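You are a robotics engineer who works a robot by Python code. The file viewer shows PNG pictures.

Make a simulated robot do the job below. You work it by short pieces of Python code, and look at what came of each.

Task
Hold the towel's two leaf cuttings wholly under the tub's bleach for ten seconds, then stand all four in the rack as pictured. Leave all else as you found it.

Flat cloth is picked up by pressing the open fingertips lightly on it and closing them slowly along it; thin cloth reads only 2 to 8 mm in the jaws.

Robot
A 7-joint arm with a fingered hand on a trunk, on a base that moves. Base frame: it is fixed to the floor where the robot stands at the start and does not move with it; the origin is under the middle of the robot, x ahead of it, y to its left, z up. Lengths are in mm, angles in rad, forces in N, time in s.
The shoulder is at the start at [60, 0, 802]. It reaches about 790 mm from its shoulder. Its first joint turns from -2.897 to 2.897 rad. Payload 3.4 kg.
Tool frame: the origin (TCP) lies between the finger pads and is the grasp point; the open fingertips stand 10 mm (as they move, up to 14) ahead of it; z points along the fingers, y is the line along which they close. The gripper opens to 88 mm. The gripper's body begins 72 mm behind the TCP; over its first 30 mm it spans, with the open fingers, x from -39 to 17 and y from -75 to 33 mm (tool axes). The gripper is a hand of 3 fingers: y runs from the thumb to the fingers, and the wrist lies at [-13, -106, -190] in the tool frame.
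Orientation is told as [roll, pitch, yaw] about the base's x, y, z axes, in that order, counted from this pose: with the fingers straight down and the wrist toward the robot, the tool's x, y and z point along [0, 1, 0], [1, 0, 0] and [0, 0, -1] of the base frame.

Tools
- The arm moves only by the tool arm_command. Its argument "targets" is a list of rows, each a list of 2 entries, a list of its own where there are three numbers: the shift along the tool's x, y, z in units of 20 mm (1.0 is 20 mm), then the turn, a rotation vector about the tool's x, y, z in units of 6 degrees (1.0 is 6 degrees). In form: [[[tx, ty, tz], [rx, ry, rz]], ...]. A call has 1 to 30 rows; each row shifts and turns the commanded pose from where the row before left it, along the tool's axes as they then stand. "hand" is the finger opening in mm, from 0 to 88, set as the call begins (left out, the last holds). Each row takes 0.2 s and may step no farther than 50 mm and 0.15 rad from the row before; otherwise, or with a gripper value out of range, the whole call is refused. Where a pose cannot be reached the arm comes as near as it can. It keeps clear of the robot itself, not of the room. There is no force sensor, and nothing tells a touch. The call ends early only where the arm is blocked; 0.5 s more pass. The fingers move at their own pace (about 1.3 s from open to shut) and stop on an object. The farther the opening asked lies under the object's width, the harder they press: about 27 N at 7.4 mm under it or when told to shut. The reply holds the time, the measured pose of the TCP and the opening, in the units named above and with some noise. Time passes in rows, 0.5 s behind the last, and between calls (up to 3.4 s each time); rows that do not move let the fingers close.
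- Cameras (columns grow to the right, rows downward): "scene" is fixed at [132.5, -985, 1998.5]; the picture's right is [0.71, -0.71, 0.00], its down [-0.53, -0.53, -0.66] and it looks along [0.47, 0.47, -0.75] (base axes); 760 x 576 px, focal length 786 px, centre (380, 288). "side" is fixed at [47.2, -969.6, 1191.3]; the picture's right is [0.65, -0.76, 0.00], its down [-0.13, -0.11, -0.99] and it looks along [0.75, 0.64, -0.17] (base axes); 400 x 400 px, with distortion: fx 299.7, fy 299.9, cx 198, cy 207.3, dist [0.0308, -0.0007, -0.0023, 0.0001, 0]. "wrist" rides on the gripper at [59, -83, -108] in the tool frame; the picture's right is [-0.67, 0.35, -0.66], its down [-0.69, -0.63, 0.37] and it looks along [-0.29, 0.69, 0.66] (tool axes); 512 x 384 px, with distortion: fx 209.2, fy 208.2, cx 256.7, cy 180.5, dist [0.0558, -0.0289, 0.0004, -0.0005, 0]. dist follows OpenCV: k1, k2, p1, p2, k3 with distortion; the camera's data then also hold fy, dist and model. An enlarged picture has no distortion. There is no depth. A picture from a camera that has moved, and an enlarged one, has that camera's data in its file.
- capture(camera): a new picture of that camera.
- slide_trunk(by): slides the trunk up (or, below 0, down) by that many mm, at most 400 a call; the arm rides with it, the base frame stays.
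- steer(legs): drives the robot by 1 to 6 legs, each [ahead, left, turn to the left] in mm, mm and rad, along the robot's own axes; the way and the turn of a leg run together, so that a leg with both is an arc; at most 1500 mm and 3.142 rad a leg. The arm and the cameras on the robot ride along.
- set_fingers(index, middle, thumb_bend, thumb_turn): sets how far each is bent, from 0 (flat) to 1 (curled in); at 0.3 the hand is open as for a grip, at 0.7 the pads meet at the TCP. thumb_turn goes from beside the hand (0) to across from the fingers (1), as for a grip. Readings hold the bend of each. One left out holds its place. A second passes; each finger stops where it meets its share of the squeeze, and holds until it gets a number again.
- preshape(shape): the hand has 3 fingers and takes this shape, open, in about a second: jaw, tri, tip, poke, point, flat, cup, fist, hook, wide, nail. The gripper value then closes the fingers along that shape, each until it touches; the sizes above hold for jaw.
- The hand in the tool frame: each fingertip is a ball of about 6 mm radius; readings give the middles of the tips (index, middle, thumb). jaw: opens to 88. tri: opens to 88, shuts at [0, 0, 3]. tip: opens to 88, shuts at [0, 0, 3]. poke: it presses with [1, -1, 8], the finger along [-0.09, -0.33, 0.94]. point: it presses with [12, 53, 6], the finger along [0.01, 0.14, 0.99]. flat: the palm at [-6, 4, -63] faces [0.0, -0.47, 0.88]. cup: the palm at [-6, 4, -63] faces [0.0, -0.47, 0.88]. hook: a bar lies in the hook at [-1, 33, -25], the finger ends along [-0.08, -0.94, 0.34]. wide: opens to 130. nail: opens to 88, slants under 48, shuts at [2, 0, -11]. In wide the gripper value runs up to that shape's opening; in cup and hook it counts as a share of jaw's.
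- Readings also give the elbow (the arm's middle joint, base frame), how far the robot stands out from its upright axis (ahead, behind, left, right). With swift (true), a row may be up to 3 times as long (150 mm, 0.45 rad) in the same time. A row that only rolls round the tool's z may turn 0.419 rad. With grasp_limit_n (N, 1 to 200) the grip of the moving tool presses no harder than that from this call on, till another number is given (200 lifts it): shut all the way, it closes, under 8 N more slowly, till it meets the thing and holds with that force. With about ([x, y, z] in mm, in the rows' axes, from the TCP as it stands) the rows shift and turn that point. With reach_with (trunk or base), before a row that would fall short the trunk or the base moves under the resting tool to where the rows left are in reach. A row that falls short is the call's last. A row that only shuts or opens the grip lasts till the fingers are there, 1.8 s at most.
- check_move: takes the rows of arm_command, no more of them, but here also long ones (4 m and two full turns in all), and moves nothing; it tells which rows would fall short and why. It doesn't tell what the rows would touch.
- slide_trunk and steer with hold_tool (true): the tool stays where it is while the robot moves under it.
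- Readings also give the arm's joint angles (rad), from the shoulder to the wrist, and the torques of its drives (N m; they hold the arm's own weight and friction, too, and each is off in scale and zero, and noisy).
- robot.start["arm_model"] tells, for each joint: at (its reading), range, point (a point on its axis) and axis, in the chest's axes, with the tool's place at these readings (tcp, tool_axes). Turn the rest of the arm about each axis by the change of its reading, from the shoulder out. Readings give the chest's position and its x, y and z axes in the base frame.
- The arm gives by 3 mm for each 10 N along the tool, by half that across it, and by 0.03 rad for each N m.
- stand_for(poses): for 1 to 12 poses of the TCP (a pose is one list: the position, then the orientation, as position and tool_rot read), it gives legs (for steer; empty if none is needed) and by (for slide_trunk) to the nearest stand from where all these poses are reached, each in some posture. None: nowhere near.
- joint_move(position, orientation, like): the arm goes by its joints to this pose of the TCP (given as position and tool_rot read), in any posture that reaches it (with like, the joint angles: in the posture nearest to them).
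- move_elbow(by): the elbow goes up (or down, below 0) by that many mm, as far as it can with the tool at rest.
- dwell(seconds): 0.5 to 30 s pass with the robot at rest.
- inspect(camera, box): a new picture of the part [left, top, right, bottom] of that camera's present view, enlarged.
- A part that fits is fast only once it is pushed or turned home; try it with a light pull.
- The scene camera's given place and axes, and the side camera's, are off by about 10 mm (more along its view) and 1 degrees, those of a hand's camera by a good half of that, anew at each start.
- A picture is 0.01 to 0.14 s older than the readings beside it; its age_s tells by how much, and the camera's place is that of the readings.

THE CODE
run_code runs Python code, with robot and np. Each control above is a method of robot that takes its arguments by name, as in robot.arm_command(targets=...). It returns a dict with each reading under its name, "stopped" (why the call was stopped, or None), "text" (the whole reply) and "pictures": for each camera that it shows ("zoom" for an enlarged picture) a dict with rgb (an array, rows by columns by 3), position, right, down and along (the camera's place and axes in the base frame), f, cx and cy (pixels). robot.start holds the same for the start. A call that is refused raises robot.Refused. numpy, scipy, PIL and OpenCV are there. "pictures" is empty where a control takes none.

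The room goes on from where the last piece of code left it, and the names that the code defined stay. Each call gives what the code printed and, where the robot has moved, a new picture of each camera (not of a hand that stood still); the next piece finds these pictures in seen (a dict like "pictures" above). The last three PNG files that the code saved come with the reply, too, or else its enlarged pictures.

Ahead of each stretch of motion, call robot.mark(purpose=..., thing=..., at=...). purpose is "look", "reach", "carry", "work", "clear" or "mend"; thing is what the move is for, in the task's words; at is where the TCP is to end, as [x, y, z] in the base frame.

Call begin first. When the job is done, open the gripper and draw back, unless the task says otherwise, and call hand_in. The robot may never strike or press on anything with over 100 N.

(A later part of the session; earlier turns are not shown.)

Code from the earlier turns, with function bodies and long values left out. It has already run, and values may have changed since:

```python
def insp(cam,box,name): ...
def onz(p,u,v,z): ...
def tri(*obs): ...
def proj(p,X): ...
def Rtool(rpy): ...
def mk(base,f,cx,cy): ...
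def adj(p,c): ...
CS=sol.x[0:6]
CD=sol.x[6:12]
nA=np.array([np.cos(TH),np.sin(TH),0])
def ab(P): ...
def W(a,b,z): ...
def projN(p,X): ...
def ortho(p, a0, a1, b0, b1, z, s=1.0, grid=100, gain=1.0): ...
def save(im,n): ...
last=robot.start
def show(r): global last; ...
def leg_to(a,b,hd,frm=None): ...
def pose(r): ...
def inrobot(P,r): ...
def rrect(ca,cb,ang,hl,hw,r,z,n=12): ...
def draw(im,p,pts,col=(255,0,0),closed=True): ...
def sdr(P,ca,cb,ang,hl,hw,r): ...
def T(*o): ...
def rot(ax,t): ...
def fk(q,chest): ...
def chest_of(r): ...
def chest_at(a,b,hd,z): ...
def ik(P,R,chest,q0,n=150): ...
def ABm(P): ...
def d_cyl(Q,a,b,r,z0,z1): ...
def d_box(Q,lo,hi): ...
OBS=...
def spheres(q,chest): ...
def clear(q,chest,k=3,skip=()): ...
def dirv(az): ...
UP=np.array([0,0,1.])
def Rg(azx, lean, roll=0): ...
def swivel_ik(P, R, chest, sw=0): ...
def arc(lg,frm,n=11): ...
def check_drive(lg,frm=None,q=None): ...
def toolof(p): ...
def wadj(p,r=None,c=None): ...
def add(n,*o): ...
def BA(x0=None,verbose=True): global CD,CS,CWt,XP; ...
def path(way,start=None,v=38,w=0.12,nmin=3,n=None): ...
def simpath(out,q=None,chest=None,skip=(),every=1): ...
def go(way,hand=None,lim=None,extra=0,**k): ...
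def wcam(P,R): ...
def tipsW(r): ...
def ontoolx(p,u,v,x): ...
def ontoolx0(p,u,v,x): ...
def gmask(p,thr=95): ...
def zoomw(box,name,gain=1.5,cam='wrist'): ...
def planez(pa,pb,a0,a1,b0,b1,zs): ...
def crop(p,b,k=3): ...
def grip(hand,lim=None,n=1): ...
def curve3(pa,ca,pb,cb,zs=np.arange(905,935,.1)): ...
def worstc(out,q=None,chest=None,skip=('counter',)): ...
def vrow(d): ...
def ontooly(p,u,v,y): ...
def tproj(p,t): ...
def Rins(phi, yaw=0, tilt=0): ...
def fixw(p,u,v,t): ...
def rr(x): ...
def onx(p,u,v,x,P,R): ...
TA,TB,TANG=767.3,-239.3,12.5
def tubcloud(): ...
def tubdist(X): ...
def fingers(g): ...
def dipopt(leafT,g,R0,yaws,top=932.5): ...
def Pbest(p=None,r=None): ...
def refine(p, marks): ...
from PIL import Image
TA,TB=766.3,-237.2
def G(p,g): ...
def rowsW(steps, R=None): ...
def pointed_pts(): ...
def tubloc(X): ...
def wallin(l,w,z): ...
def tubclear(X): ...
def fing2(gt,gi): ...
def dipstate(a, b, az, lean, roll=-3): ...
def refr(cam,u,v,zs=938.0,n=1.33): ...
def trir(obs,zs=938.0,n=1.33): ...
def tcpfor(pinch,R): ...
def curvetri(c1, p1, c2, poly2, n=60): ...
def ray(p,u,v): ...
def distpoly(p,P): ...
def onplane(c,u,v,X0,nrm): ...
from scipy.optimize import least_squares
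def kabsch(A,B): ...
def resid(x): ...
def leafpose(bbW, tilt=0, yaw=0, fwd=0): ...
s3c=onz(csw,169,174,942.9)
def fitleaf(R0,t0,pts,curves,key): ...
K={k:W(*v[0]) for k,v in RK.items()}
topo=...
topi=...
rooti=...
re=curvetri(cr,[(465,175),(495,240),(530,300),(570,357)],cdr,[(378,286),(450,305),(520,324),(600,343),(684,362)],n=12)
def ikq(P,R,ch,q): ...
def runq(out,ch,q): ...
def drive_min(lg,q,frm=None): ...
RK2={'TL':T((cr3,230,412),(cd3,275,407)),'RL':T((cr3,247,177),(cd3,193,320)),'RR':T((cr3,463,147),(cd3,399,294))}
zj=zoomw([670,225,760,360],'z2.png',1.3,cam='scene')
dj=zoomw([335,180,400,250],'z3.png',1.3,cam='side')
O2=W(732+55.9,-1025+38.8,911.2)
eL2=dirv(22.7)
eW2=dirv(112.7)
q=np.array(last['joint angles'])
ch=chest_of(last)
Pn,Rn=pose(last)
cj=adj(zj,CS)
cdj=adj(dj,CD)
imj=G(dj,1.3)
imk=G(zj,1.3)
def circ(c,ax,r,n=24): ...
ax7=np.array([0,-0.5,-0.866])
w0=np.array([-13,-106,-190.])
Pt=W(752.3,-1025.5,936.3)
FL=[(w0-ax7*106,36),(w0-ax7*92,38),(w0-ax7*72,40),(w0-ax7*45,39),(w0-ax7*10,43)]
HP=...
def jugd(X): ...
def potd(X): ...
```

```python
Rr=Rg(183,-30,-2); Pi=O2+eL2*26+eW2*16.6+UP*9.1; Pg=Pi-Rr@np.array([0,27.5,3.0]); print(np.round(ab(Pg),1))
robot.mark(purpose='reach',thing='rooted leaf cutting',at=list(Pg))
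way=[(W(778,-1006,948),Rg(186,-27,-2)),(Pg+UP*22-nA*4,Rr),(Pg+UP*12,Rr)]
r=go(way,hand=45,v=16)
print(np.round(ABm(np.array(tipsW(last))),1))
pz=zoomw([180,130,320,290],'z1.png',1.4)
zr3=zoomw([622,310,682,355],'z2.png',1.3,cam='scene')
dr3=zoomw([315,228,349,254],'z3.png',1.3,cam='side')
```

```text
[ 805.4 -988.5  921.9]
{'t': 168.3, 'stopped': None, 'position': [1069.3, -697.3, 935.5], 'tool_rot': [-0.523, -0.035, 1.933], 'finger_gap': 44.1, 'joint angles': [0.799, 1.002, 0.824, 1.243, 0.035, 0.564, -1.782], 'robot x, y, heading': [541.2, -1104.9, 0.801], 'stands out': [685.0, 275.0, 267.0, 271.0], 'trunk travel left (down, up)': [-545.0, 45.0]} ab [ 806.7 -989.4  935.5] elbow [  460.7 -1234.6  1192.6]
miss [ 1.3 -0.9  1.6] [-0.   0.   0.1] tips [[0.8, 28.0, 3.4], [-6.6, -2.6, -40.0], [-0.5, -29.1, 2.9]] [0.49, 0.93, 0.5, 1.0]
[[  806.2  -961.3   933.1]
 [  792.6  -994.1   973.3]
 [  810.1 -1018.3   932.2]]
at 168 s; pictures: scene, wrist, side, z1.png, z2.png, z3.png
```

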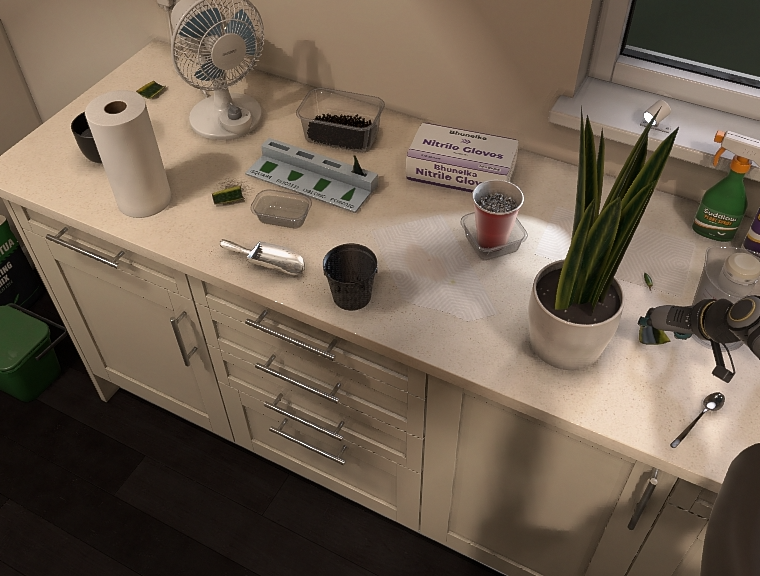

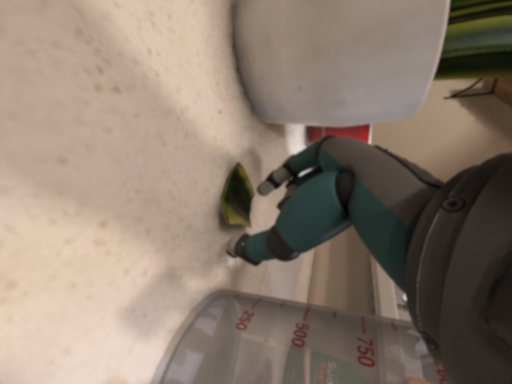

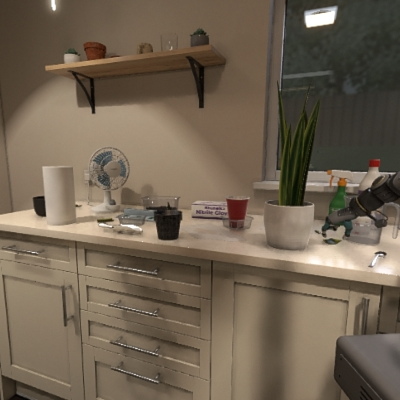

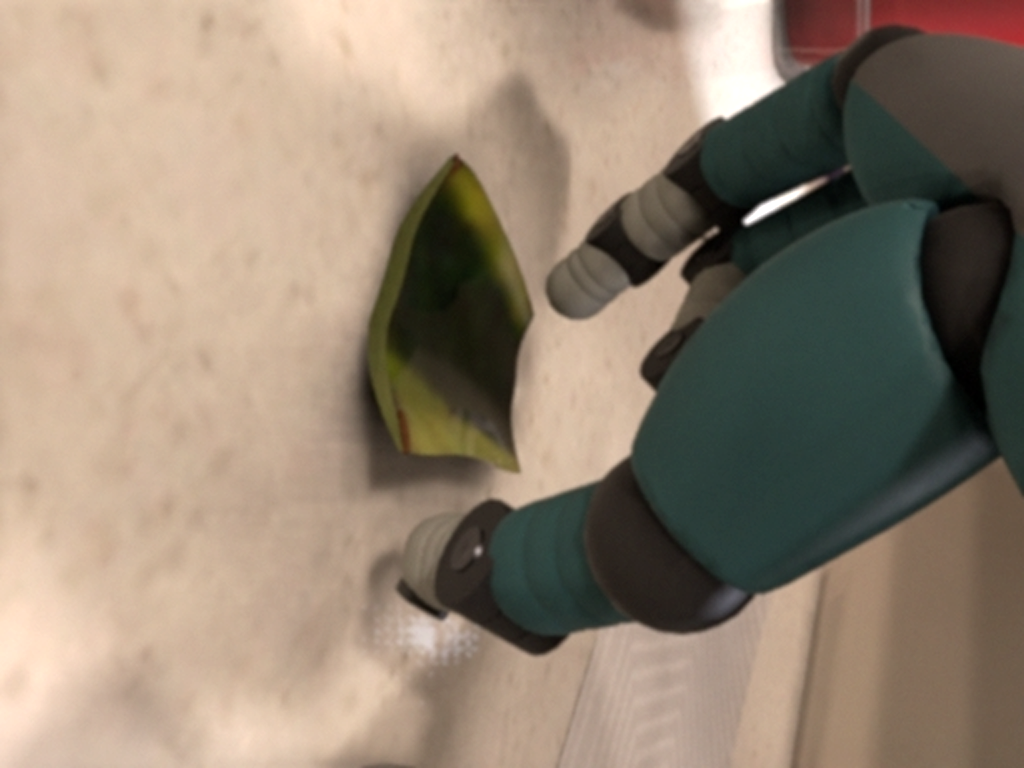

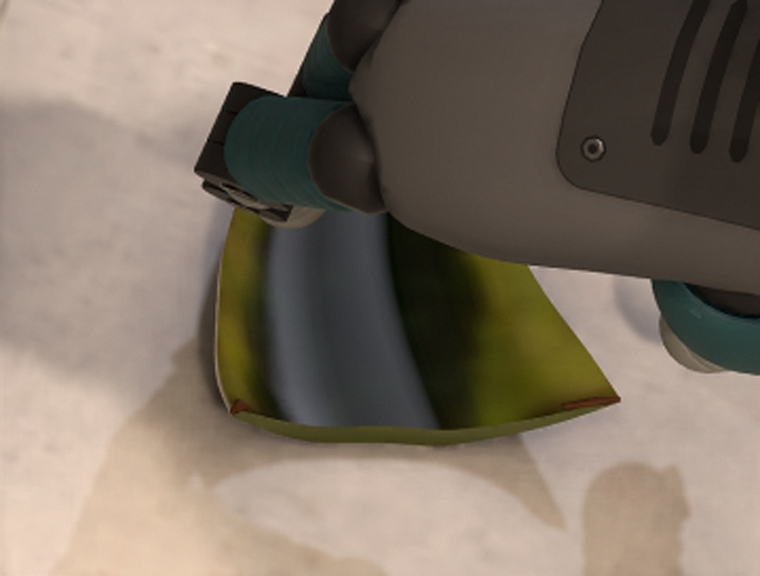

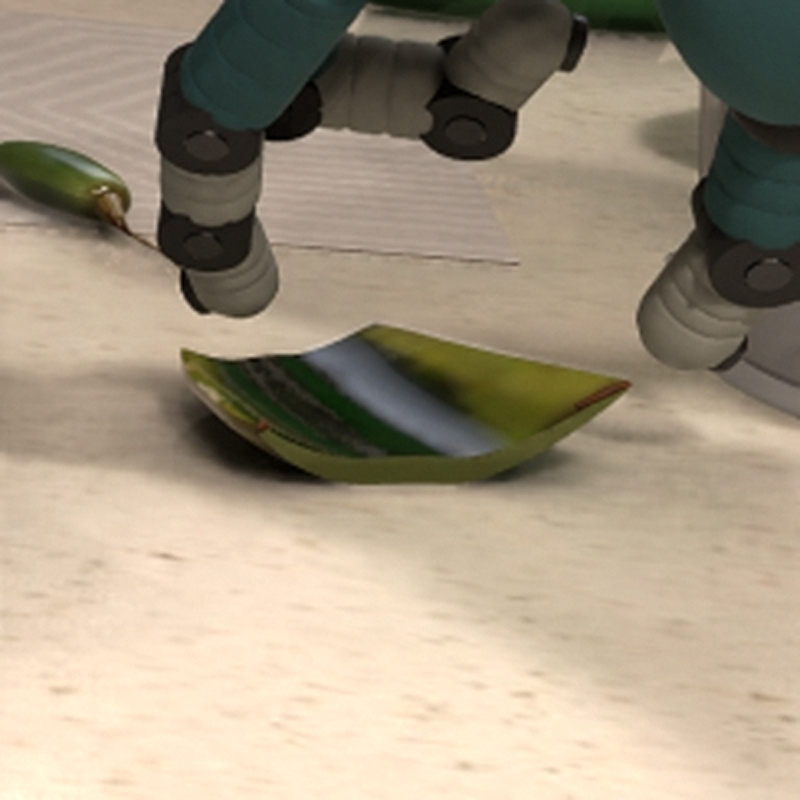

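```python
cr3=adj(zr3,CS); cd3=adj(dr3,CD)
TR2=T((cr3,621,400),(cd3,633,383)); print('TR',TR2)
K2={k:W(*v[0]) for k,v in RK2.items()}; K2['TR']=W(*TR2[0])
sh,cw=refine(pz,[(K2['TL'],457,153),(K2['TR'],404,454),(K2['RL'],533,316),(K2['RR'],520,473)])
Pb=Pbest(pz); print(np.round(ab(Pb),1),np.round(sh,1))
ix=T((cw,578,288),(cd3,238,277)); th=T((cw,441,555),(cd3,685,322)); print('index',ix,'thumb',th)
for nm,x in (('index',ix),('thumb',th)):
    d=W(*x[0])-O2; print(nm,round(d@eL2,1),round(d@eW2,1),round(d[2],1))
le2=curvetri(cr3,[(226,240),(217,290),(215,340),(219,385)],cw,[(457,153),(478,182),(500,225),(520,272),(533,316)],n=12)
print([np.round([(x[1]-O2)@eL2,(x[1]-O2)@eW2,(x[1]-O2)[2]],1).tolist() for x in le2])
```

```text
TR (array([  797.2, -1013.7,   926.7]), [0.2, 0.2])
shift [ 0.7 -1.4  0.3] res [-0.5 -0.   0.2 -0.   0.2 -0.2  0.1  0.4]
[ 806.8 -989.6  934.7] [ 1.  -1.1  0.3]
index (array([ 807. , -964.2,  933.7]), [0.1, 0.1]) thumb (array([  809. , -1020.7,   932.4]), [0.6, 0.6])
index 26.1 12.9 22.5
thumb 6.1 -40.0 21.2
[[28.0, 18.6, 8.4], [19.0, 21.0, 8.3], [9.9, 22.4, 8.5], [2.0, 22.9, 8.6]]
at 168 s; pictures: none, as the robot has not moved
```

```python
d=ab(eW2*2.8+W(0,0,0))-ab(W(0,0,0))
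steps=[(d[0]*.5,d[1]*.5,-2),(d[0]*.5,d[1]*.5,-3),(0,0,-3),(0,0,-2.5),(0,0,-2.5)]
r=robot.arm_command(targets=rowsW(steps)); show(r); print(r['fingertips'])
pz=zoomw([180,130,320,290],'z1.png',1.4)
zr3=zoomw([622,310,682,355],'z2.png',1.3,cam='scene')
dr3=zoomw([315,228,349,254],'z3.png',1.3,cam='side')
```

```text
{'t': 169.6, 'stopped': None, 'position': [1067.3, -695.3, 920.5], 'tool_rot': [-0.523, -0.035, 1.935], 'finger_gap': 44.1, 'joint angles': [0.794, 1.026, 0.82, 1.25, 0.03, 0.538, -1.794], 'robot x, y, heading': [541.2, -1104.9, 0.801], 'stands out': [686.0, 275.0, 267.0, 271.0], 'trunk travel left (down, up)': [-545.0, 45.0]} ab [ 805.4 -986.9  920.5] elbow [  465.  -1237.1  1186.3]
[[0.8, 28.0, 3.4], [-6.6, -2.6, -40.0], [-0.5, -29.1, 2.9]]
at 170 s; pictures: scene, wrist, side, z1.png, z2.png, z3.png
```

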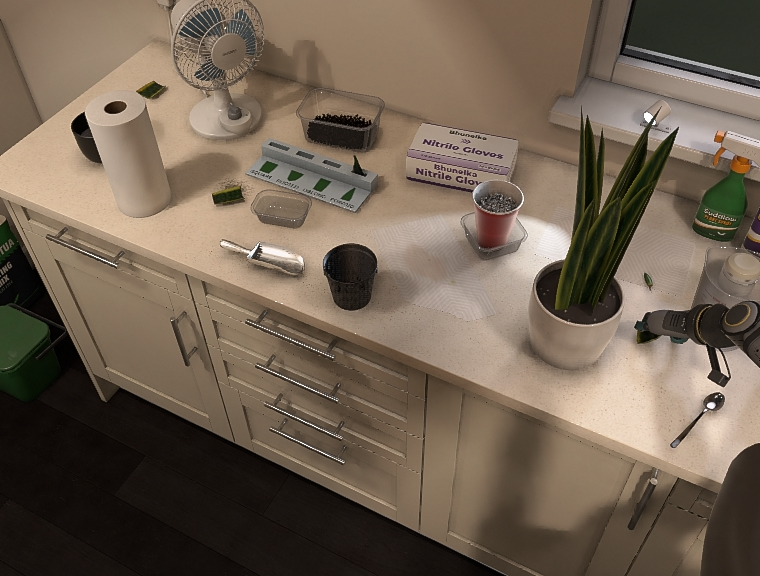

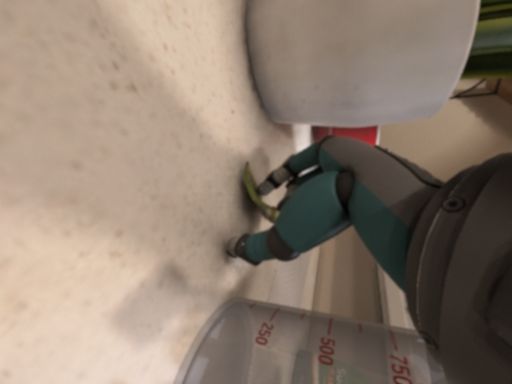

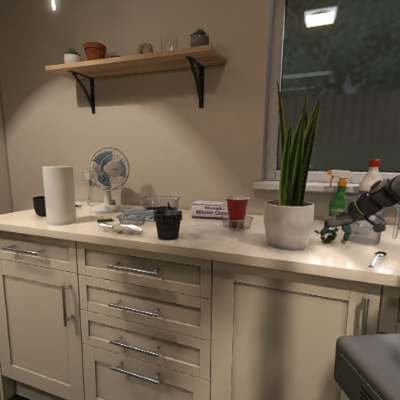

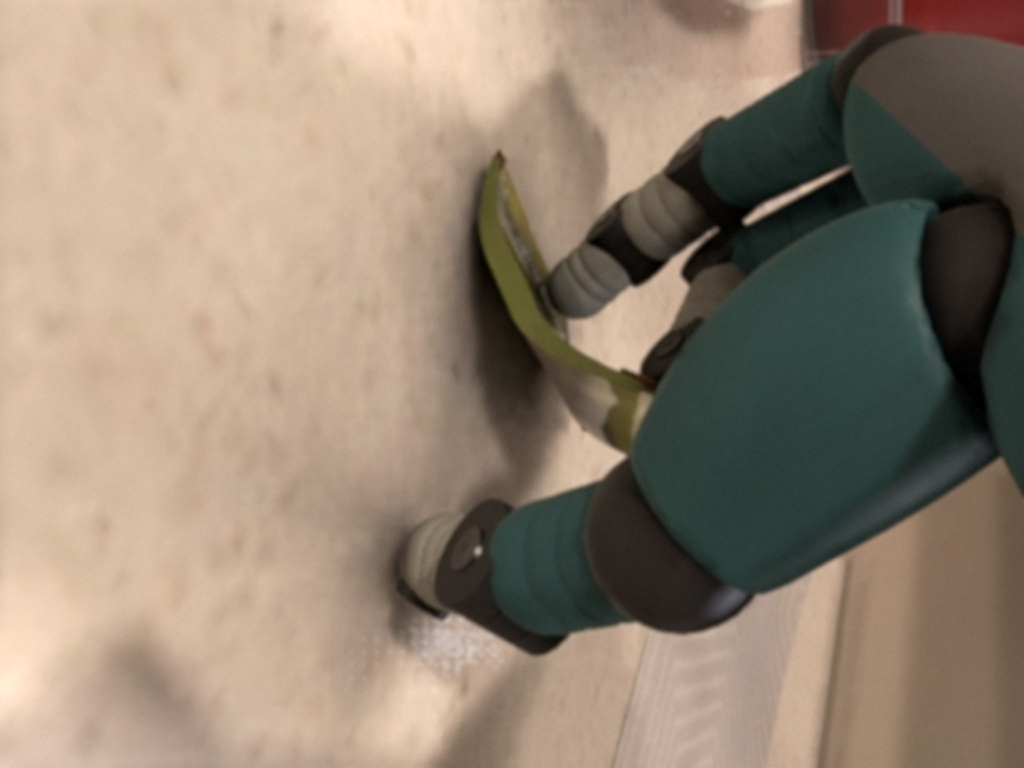

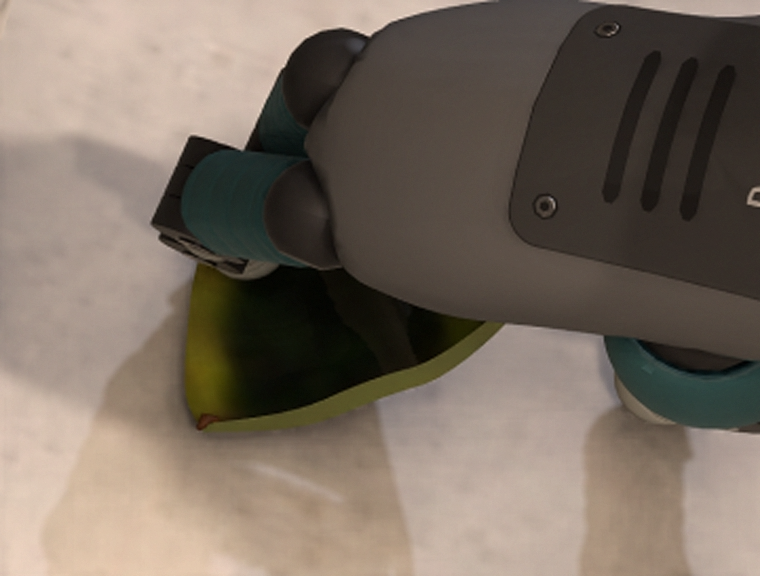

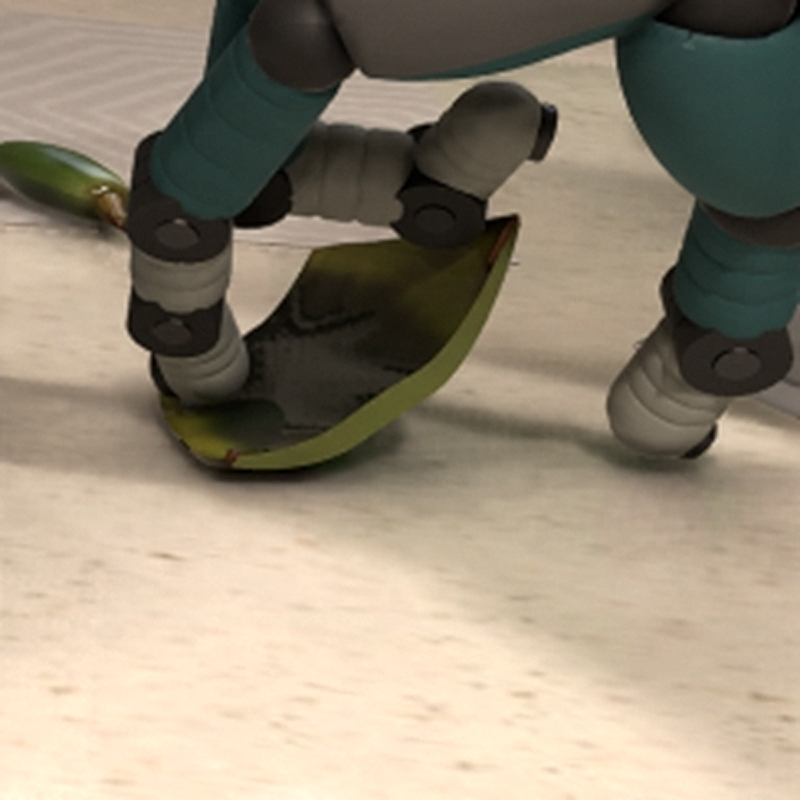

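```python
steps=[(0,1.2,0)]*5+[(-0.3,0,1.0)]*2+[(-0.3,0,1.7)]*9+[(0,0,0)]*1
r=robot.arm_command(targets=rowsW(steps),hand=0,grasp_limit_n=3); show(r); print(r['fingertips'],r['bend'])
pz=zoomw([180,130,320,290],'z1.png',1.6)
zr3=zoomw([622,305,682,350],'z2.png',1.3,cam='scene')
dr3=zoomw([315,224,349,252],'z3.png',1.5,cam='side')
```

```text
{'t': 173.4, 'stopped': None, 'position': [1060.8, -690.7, 937.2], 'tool_rot': [-0.523, -0.035, 1.933], 'finger_gap': 4.4, 'joint angles': [0.787, 0.981, 0.822, 1.265, 0.035, 0.548, -1.761], 'robot x, y, heading': [541.2, -1104.9, 0.801], 'stands out': [681.0, 275.0, 267.0, 271.0], 'trunk travel left (down, up)': [-545.0, 45.0]} ab [ 800.6 -980.5  937.2] elbow [  458.7 -1235.2  1198.9]
[[1.2, 4.5, 2.9], [-7.6, -4.0, -43.6], [1.3, -11.2, 1.8]] [0.7, 0.97, 0.65, 1.0]
at 173 s; pictures: scene, wrist, side, z1.png, z2.png, z3.png
```

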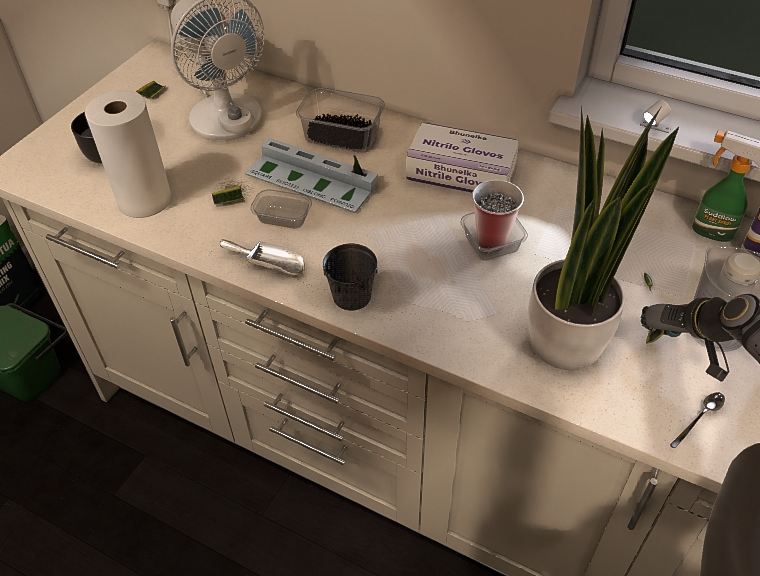

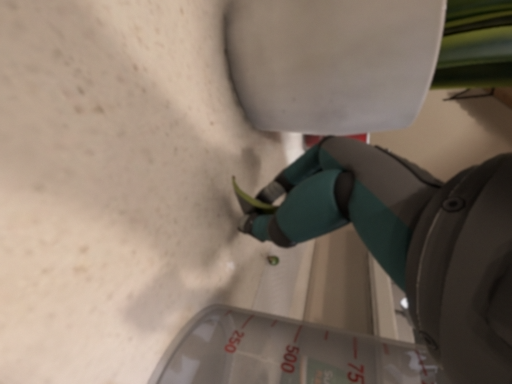

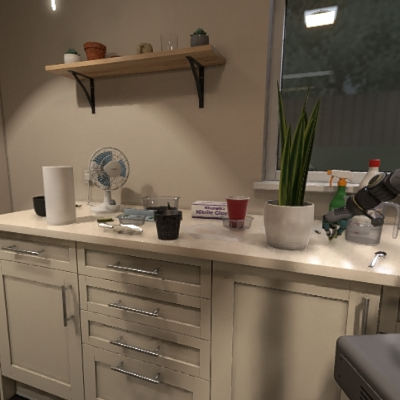

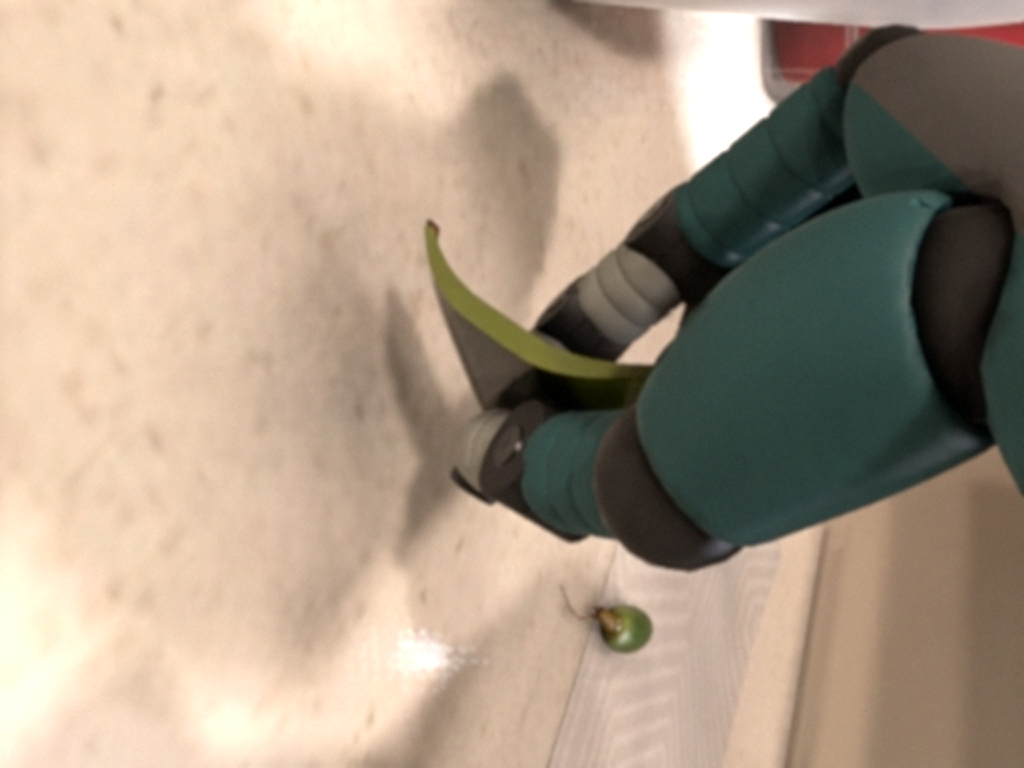

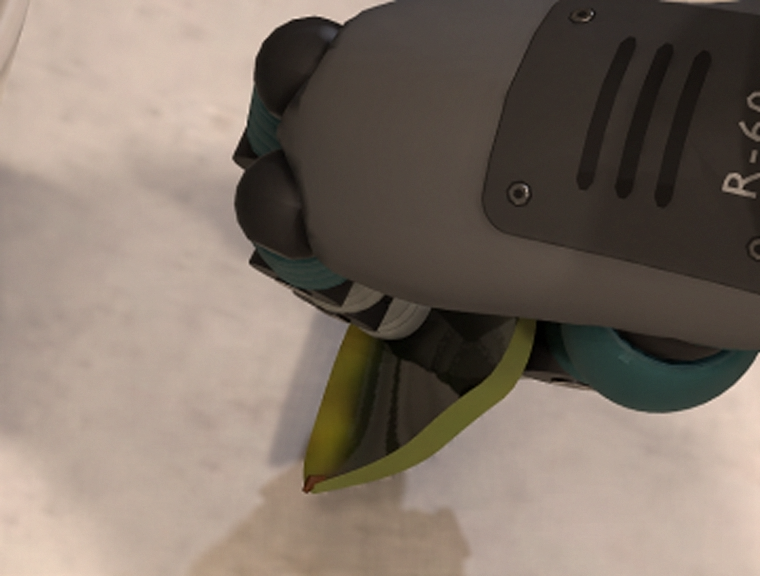

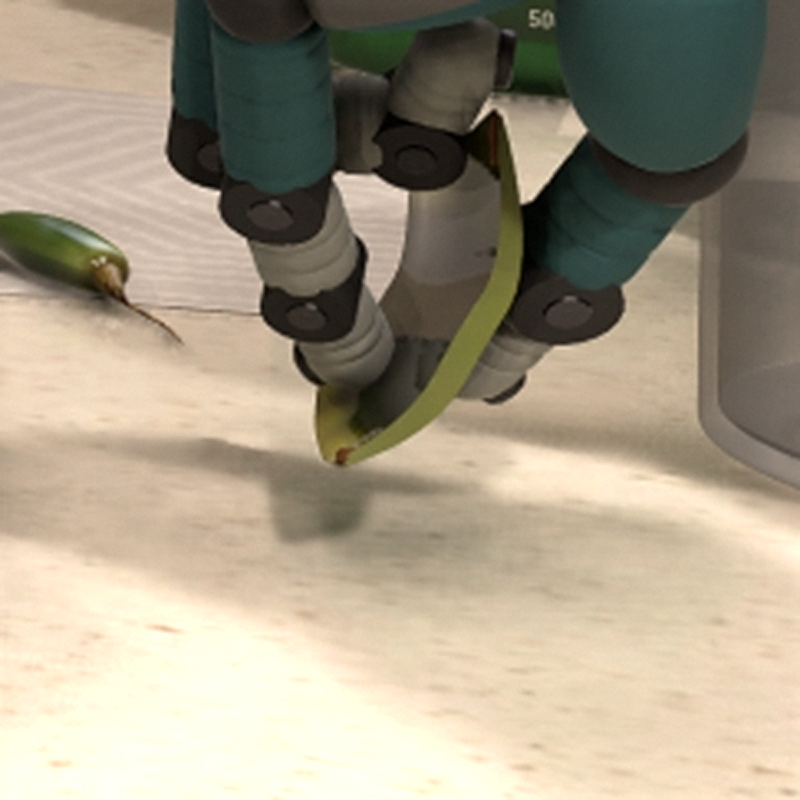

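```python
cr3=adj(zr3,CS); cd3=adj(dr3,CD); cw=wadj(pz)
# model of the rooted cutting in its own frame (l,w,z), from the first measurement
O1=W(732,-1025,911.2); F1=np.c_[dirv(22),dirv(112),UP]
RKm=np.array([(K[k]-O1)@F1 for k in ('TL','TR','RL','RR')])
Rtop=np.array([RKm[0]]+[(x[1]-O1)@F1 for x in topo]+[RKm[1]])
Rtopi=np.array([RKm[0]]+[(x[1]-O1)@F1 for x in topi]+[RKm[1]])
Rroot=np.array([RKm[2]]+[(x[1]-O1)@F1 for x in rooti]+[RKm[3]])
Rle=np.array([RKm[0],[2,22.9,8.6],[9.9,22.4,8.5],[19,21,8.3],[28,18.6,8.4],RKm[2]])
Rre=np.array([RKm[1]]+[(x[1]-O1)@F1 for x in re][::-1]+[RKm[3]]) if not hasattr(re,'search') else np.array([RKm[1],[5.7,-25.4,14.7],[15.4,-21.9,13.8],[25.8,-19.1,12.7],[37.6,-17.2,11.3],RKm[3]])
Rstub=(W(781.1,-1008.1,914)-O1)@F1
print(np.round(RKm,1),np.round(Rstub,1))
TLn=T((cr3,305,490),(cd3,340,463),(cw,431,220)); print(TLn)
R0=rot(dirv(5),np.radians(-55))@np.c_[dirv(5),dirv(95),UP]; t0=W(*TLn[0])-R0@RKm[0]
RlR,tlR,e=fitleaf(R0,t0,[(0,cr3,305,490),(0,cd3,340,463),(1,cd3,497,110),(2,cd3,322,385)],
 [(Rtop,cd3,[(400,445),(455,398),(515,300),(523,230)],1),(Rtop,cr3,[(400,470),(460,432),(515,390),(535,330)],1),(Rtop,cw,[(438,290),(490,335),(545,370),(600,378)],1),(Rle,cr3,[(315,410),(335,355)],.7)],RKm)
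print(np.round(e,1)); print(np.round(ABm(RKm@RlR.T+tlR),1))
Pb=Pbest(pz); Rn=pose(last)[1]; print(np.round(ab(Pb),1))
tips=np.array(last['fingertips']); print('index,thumb in leaf frame',np.round((Pb+tips[[0,2]]@Rn.T-tlR)@RlR,1))
for c,p,nm,g in ((cw,pz,'a1.png',1.6),(cd3,dr3,'a3.png',1.5)):
    im=G(p,g)
    for C in (Rtop,Rroot,Rle,Rre): draw(im,c,C@RlR.T+tlR,(255,0,0),False)
    Image.fromarray(im).save(nm)
```

```text
[[ -3.2  22.4   9.4]
 [ -1.7 -28.5  15.2]
 [ 39.9  14.2   8.3]
 [ 45.8 -15.5  10.4]] [51.9 -2.7  2.8]
(array([ 771.2, -976.8,  928.2]), [0.5, 0.4, 0.3])
[ 0.1 -1.1 -0.2 -0.1 -0.5 -0.8 -0.1 -0.3 -0.6 -0.2  0.5 -0.4  0.4  0.3
  0.5  0.1  0.4  0.5  0.1  0.4  0.5  0.   0.2  1.   0.9  0.7]
[[ 770.9 -976.3  927.6]
 [ 781.4 -992.2  975.2]
 [ 814.8 -975.3  928.2]
 [ 825.9 -985.   954.8]]
[ 801.6 -980.7  937.5]
index,thumb in leaf frame [[26.  10.6 10.9]
 [24.2  3.7 -3.1]]
at 173 s; pictures: a1.png, a3.png
```

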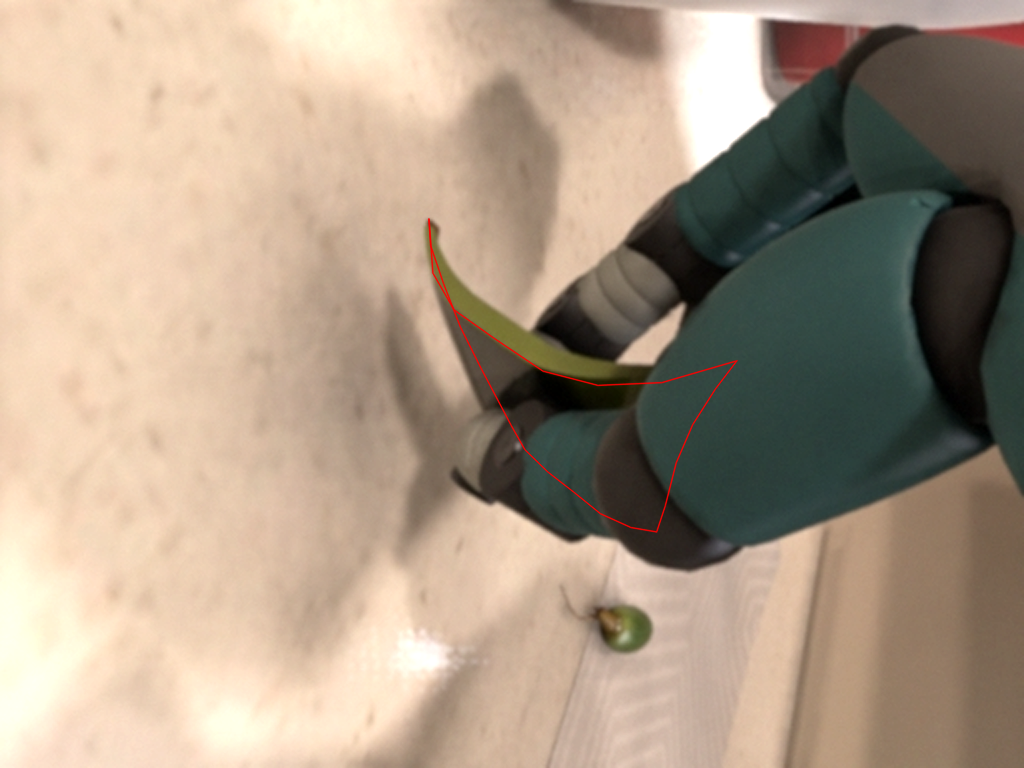

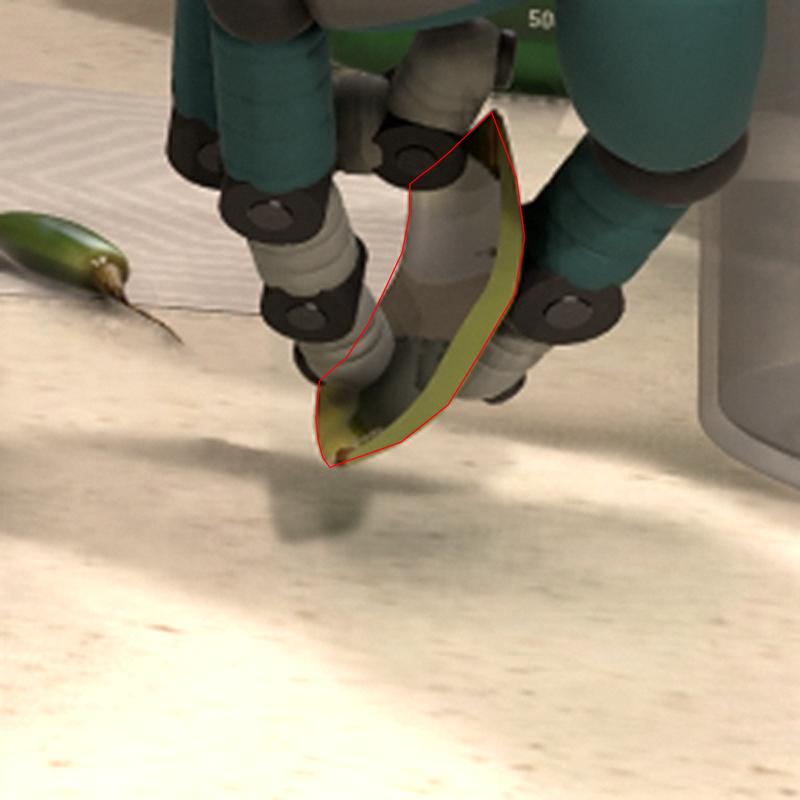

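```python
RltR,tltR=Rn.T@RlR,Rn.T@(tlR-Pb)
q=np.array(last['joint angles']); ch=chest_of(last); Pn,Rn=pose(last)
for Pc,Rc in ((W(600,-1060,1060),Rg(150,-22,0)),(W(620,-1040,1050),Rg(150,-22,0)),(W(590,-1020,1060),Rg(140,-22,0))):
    way=[(W(785,-990,975),Rg(180,-30,-2)),(W(700,-1030,1030),Rg(168,-26,0)),(Pc,Rc)]
    rows,out=path(way,v=30); qq=runq(out,ch,q)
    print(np.round(ab(Pc)),len(rows),np.round(qq,1),np.round(ab(fk(qq,ch)[2][3])),worstc(out,skip=('counter',))[0],min(round(jugd(P+HP@R.T).min()) for P,R in out),min(round(potd(P+HP@R.T).min()) for P,R in out))
    for sa,sb,sh_ in ((250,-200,0),(230,-200,-5),(220,-170,-8)):
        c2=chest_at(sa,sb,sh_,1071); Pf,Rf=fk(qq,c2)[:2]
        print('   ',(sa,sb,sh_),drive_min(leg_to(sa,sb,sh_),qq),np.round(ab(Pf)))
```

```text
[  600. -1060.  1060.] 10 [ 1.4 -0.5  1.   2.2  1.1  0.8 -1.7] [  193. -1097.  1313.] (8, 'pot', 23) 25 26
    (250, -200, 0) ((44, 'leaves', 467), 505) [ 697. -257. 1060.]
    (230, -200, -5) ((52, 'leaves', 454), 502) [ 670. -296. 1060.]
    (220, -170, -8) ((58, 'leaves', 445), 502) [ 654. -289. 1060.]
[  620. -1040.  1050.] 9 [ 1.4 -0.3  1.1  2.1  0.9  0.6 -1.6] [  219. -1129.  1326.] (8, 'pot', 23) 25 26
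    (250, -200, 0) ((25, 'leaves', 467), 505) [ 724. -249. 1050.]
    (230, -200, -5) ((31, 'leaves', 454), 502) [ 698. -290. 1050.]
    (220, -170, -8) ((35, 'pot', 445), 502) [ 682. -284. 1050.]
[  590. -1020.  1060.] 11 [ 1.2 -0.5  1.   2.2  0.9  0.6 -1.2] [  173. -1096.  1308.] (8, 'pot', 23) 25 26
    (250, -200, 0) ((47, 'leaves', 482), 505) [ 707. -217. 1060.]
    (230, -200, -5) ((53, 'leaves', 475), 502) [ 683. -257. 1060.]
    (220, -170, -8) ((56, 'leaves', 471), 502) [ 670. -251. 1060.]
at 173 s; pictures: none, as the robot has not moved
```

```python
robot.mark(purpose='carry',thing='rooted leaf cutting to the bleach tub',at=list(W(775,-240,935)))
Pc,Rc=W(595,-1045,1060),Rg(145,-24,0)
way=[(W(786,-992,975),Rg(180,-30,-2)),(W(700,-1032,1030),Rg(168,-27,0)),(Pc,Rc)]
r=go(way,v=28)
pz=zoomw([180,130,320,290],'z1.png',1.6)
q=np.array(last['joint angles'])
for sa,sb,sh_ in ((250,-200,0),(235,-190,-4)):
    print('   ',(sa,sb,sh_),drive_min(leg_to(sa,sb,sh_),q))
```

```text
{'t': 176.8, 'stopped': None, 'position': [884.3, -814.5, 1059.2], 'tool_rot': [-0.423, -0.006, 1.267], 'finger_gap': 4.3, 'joint angles': [1.3, -0.51, 0.969, 2.236, 1.04, 0.644, -1.529], 'robot x, y, heading': [541.2, -1104.9, 0.801], 'stands out': [481.0, 275.0, 267.0, 271.0], 'trunk travel left (down, up)': [-545.0, 45.0]} ab [  594.8 -1044.8  1059.2] elbow [  176.7 -1092.8  1308.4]
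miss [-0.2  0.2 -0.8] [ 0.3 -0.3 -0.1] tips [[1.2, 4.5, 2.9], [-7.6, -4.0, -43.6], [1.3, -11.2, 1.8]] [0.7, 0.97, 0.65, 1.0]
    (250, -200, 0) ((44, 'leaves', 467), 505)
    (235, -190, -4) ((50, 'leaves', 456), 503)
at 177 s; pictures: scene, wrist, side, z1.png
```

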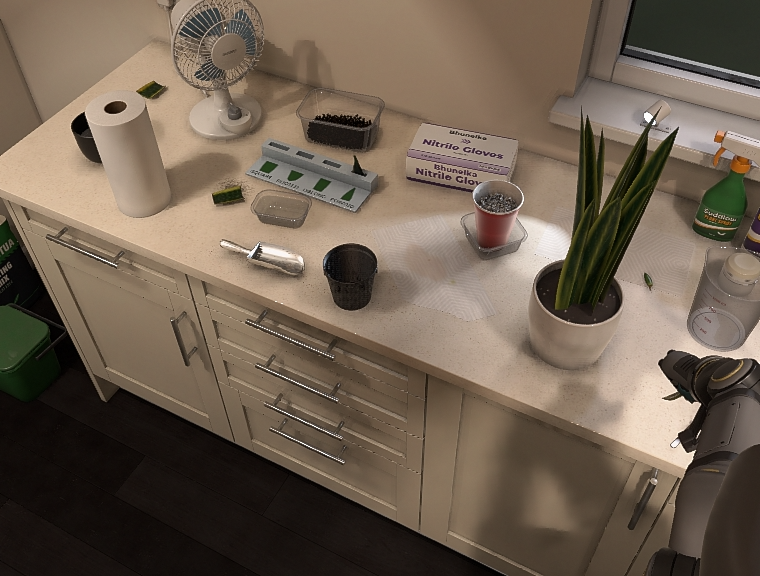

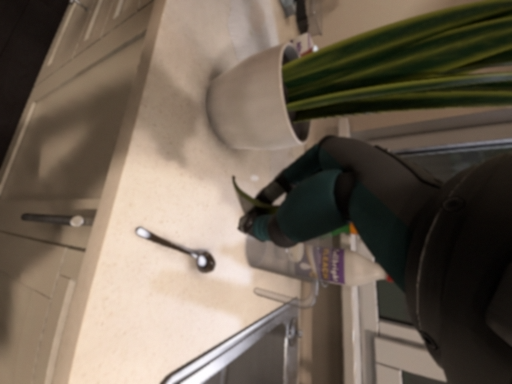

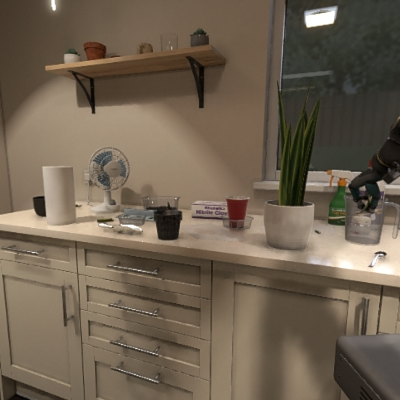

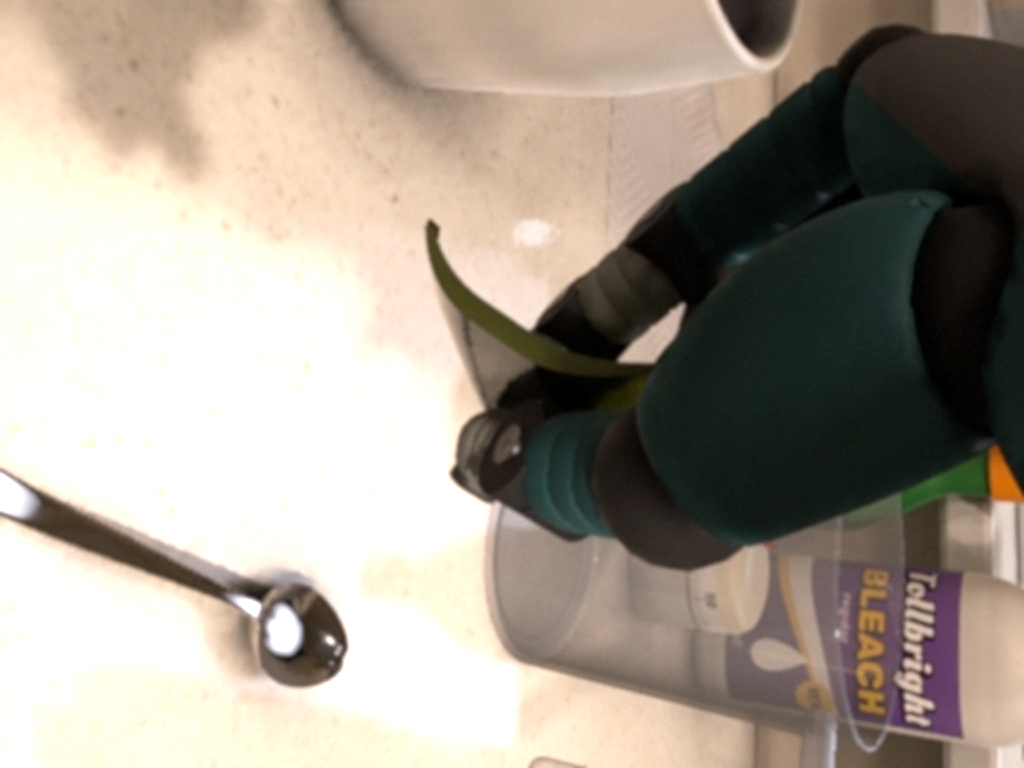

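```python
lg=leg_to(242,-195,-2); print(np.round(lg,2),drive_min(lg,q))
r=robot.steer(legs=[[float(x) for x in lg]]); show(r); print(r['fingertips'])
x,y,h=last['robot x, y, heading']; print(np.round(ab(np.array([x,y,0])),1),np.degrees(h)-17.7)
pz=zoomw([100,100,320,300],'z1.png',1.6)
ztub=zoomw([240,175,325,240],'z2.png',1.3,cam='scene')
```

```text
[295.8 992.9  -0.5] ((47, 'leaves', 461), 504)
{'t': 182.2, 'stopped': None, 'position': [733.8, -43.3, 1059.7], 'tool_rot': [-0.422, -0.006, 0.744], 'finger_gap': 4.3, 'joint angles': [1.3, -0.51, 0.969, 2.236, 1.04, 0.642, -1.531], 'robot x, y, heading': [289.1, -132.0, 0.281], 'stands out': [481.0, 279.0, 276.0, 275.0], 'trunk travel left (down, up)': [-545.0, 45.0]} ab [ 685.9 -264.3 1059.7] elbow [ 297.8  -99.9 1308.2]
[[1.2, 4.5, 2.9], [-7.6, -4.0, -43.6], [1.3, -11.2, 1.8]]
[ 235.3 -213.6    0. ] -1.599885956823865
at 182 s; pictures: scene, wrist, side, z1.png, z2.png
```

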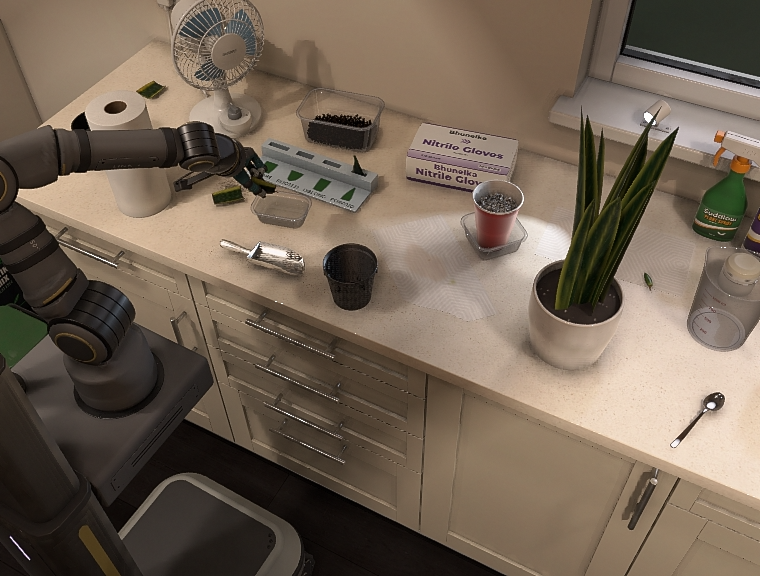

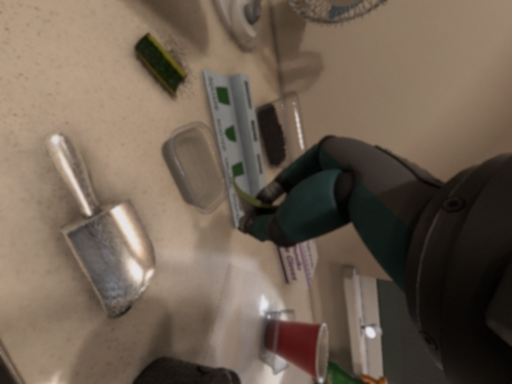

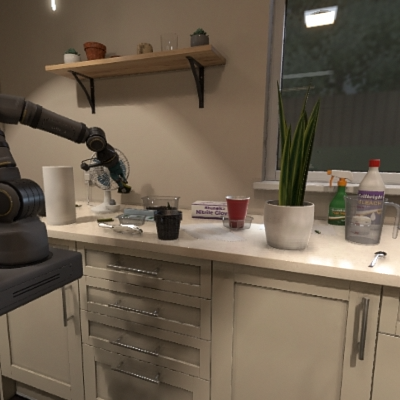

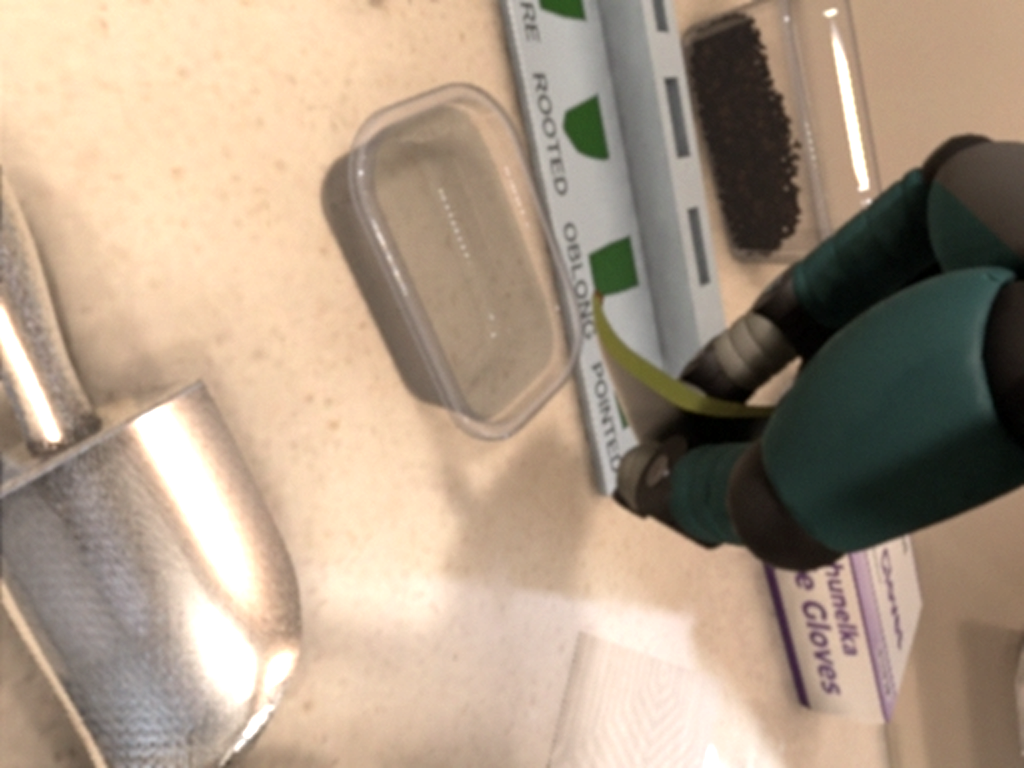

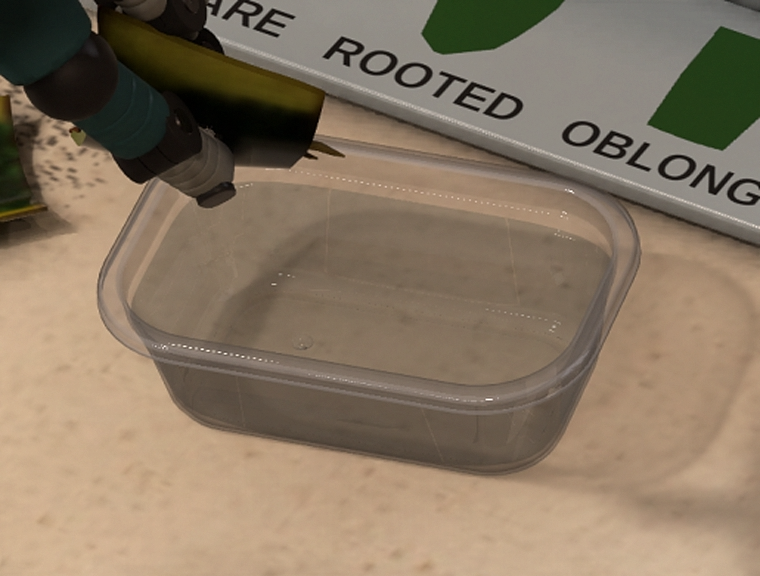

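```python
ct=adj(ztub,CS)
rim=[(97,295),(115,240),(150,180),(380,142),(480,157),(580,175),(625,205),(641,250),(628,300),(600,355),(560,392),(500,412),(400,402),(280,383),(150,357),(110,330)]
def rimres(x):
    Q=np.array([proj(ct,p) for p in rrect(x[0],x[1],x[2],58.5,39,26,945.5,n=10)]); Q=np.vstack([Q,Q[:1]])
    return [distpoly(np.array(p,float),Q) for p in rim]
s=least_squares(rimres,[TA,TB,TANG],x_scale=[1,1,1],diff_step=1e-4); print(np.round(s.x,1),np.round(s.fun,1))
im=G(ztub,1.3); draw(im,ct,rrect(s.x[0],s.x[1],s.x[2],58.5,39,26,945.5),(255,0,0)); Image.fromarray(im).save('a1.png')
RootPts=np.vstack([Rtop,Rroot,Rle,Rre,Rstub[None]])
RootT=RootPts@RltR.T+tltR
print(np.round(RltR,2)); print(np.round(RKm@RltR.T+tltR,1))
```

```text
[ 767.  -238.2   15.3] [3.5 5.8 2.9 8.1 7.4 5.3 1.5 0.6 5.1 1.9 3.5 5.9 5.4 4.3 1.2 2.4]
[[-0.8  0.6 -0.2]
 [ 0.1  0.4  0.9]
 [ 0.6  0.7 -0.3]]
[[ 31.3   5.7  -6.4]
 [ -1.   -9.1 -43.3]
 [ -7.    4.4  14.9]
 [-29.6  -5.   -3.1]]
at 182 s; pictures: a1.png
```

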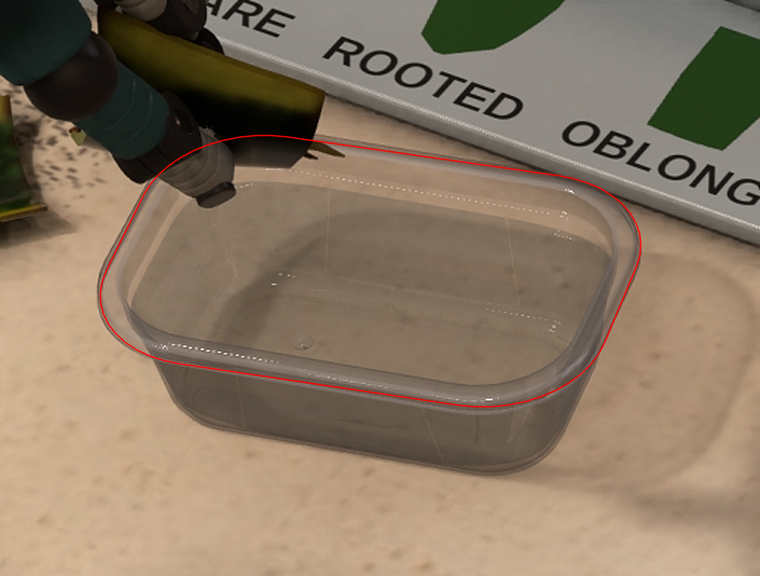

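```python
wz=zoomw([150,112,245,220],'z1.png',1.5)
sh,cw=refine(pz,[(XP['s2a'],665,79),(XP['s2c'],690,156),(XP['s3a'],687,209),(s3c,711,282)])
cwz=wadj(wz); cwz=dict(cwz); cwz['position']=cw['position']
o=ortho(cwz,715,820,-305,-170,946,7.0,10,1.5); save(o,'a1.png')
o=ortho(ct,715,820,-305,-170,946,7.0,10,1.4); save(o,'a2.png')
```

```text
shift [-0.6 -0.3  0.1] res [ 0.4 -0.4  0.   0.   0.   0.3 -0.5  0.2]
at 182 s; pictures: z1.png, a1.png, a2.png
```

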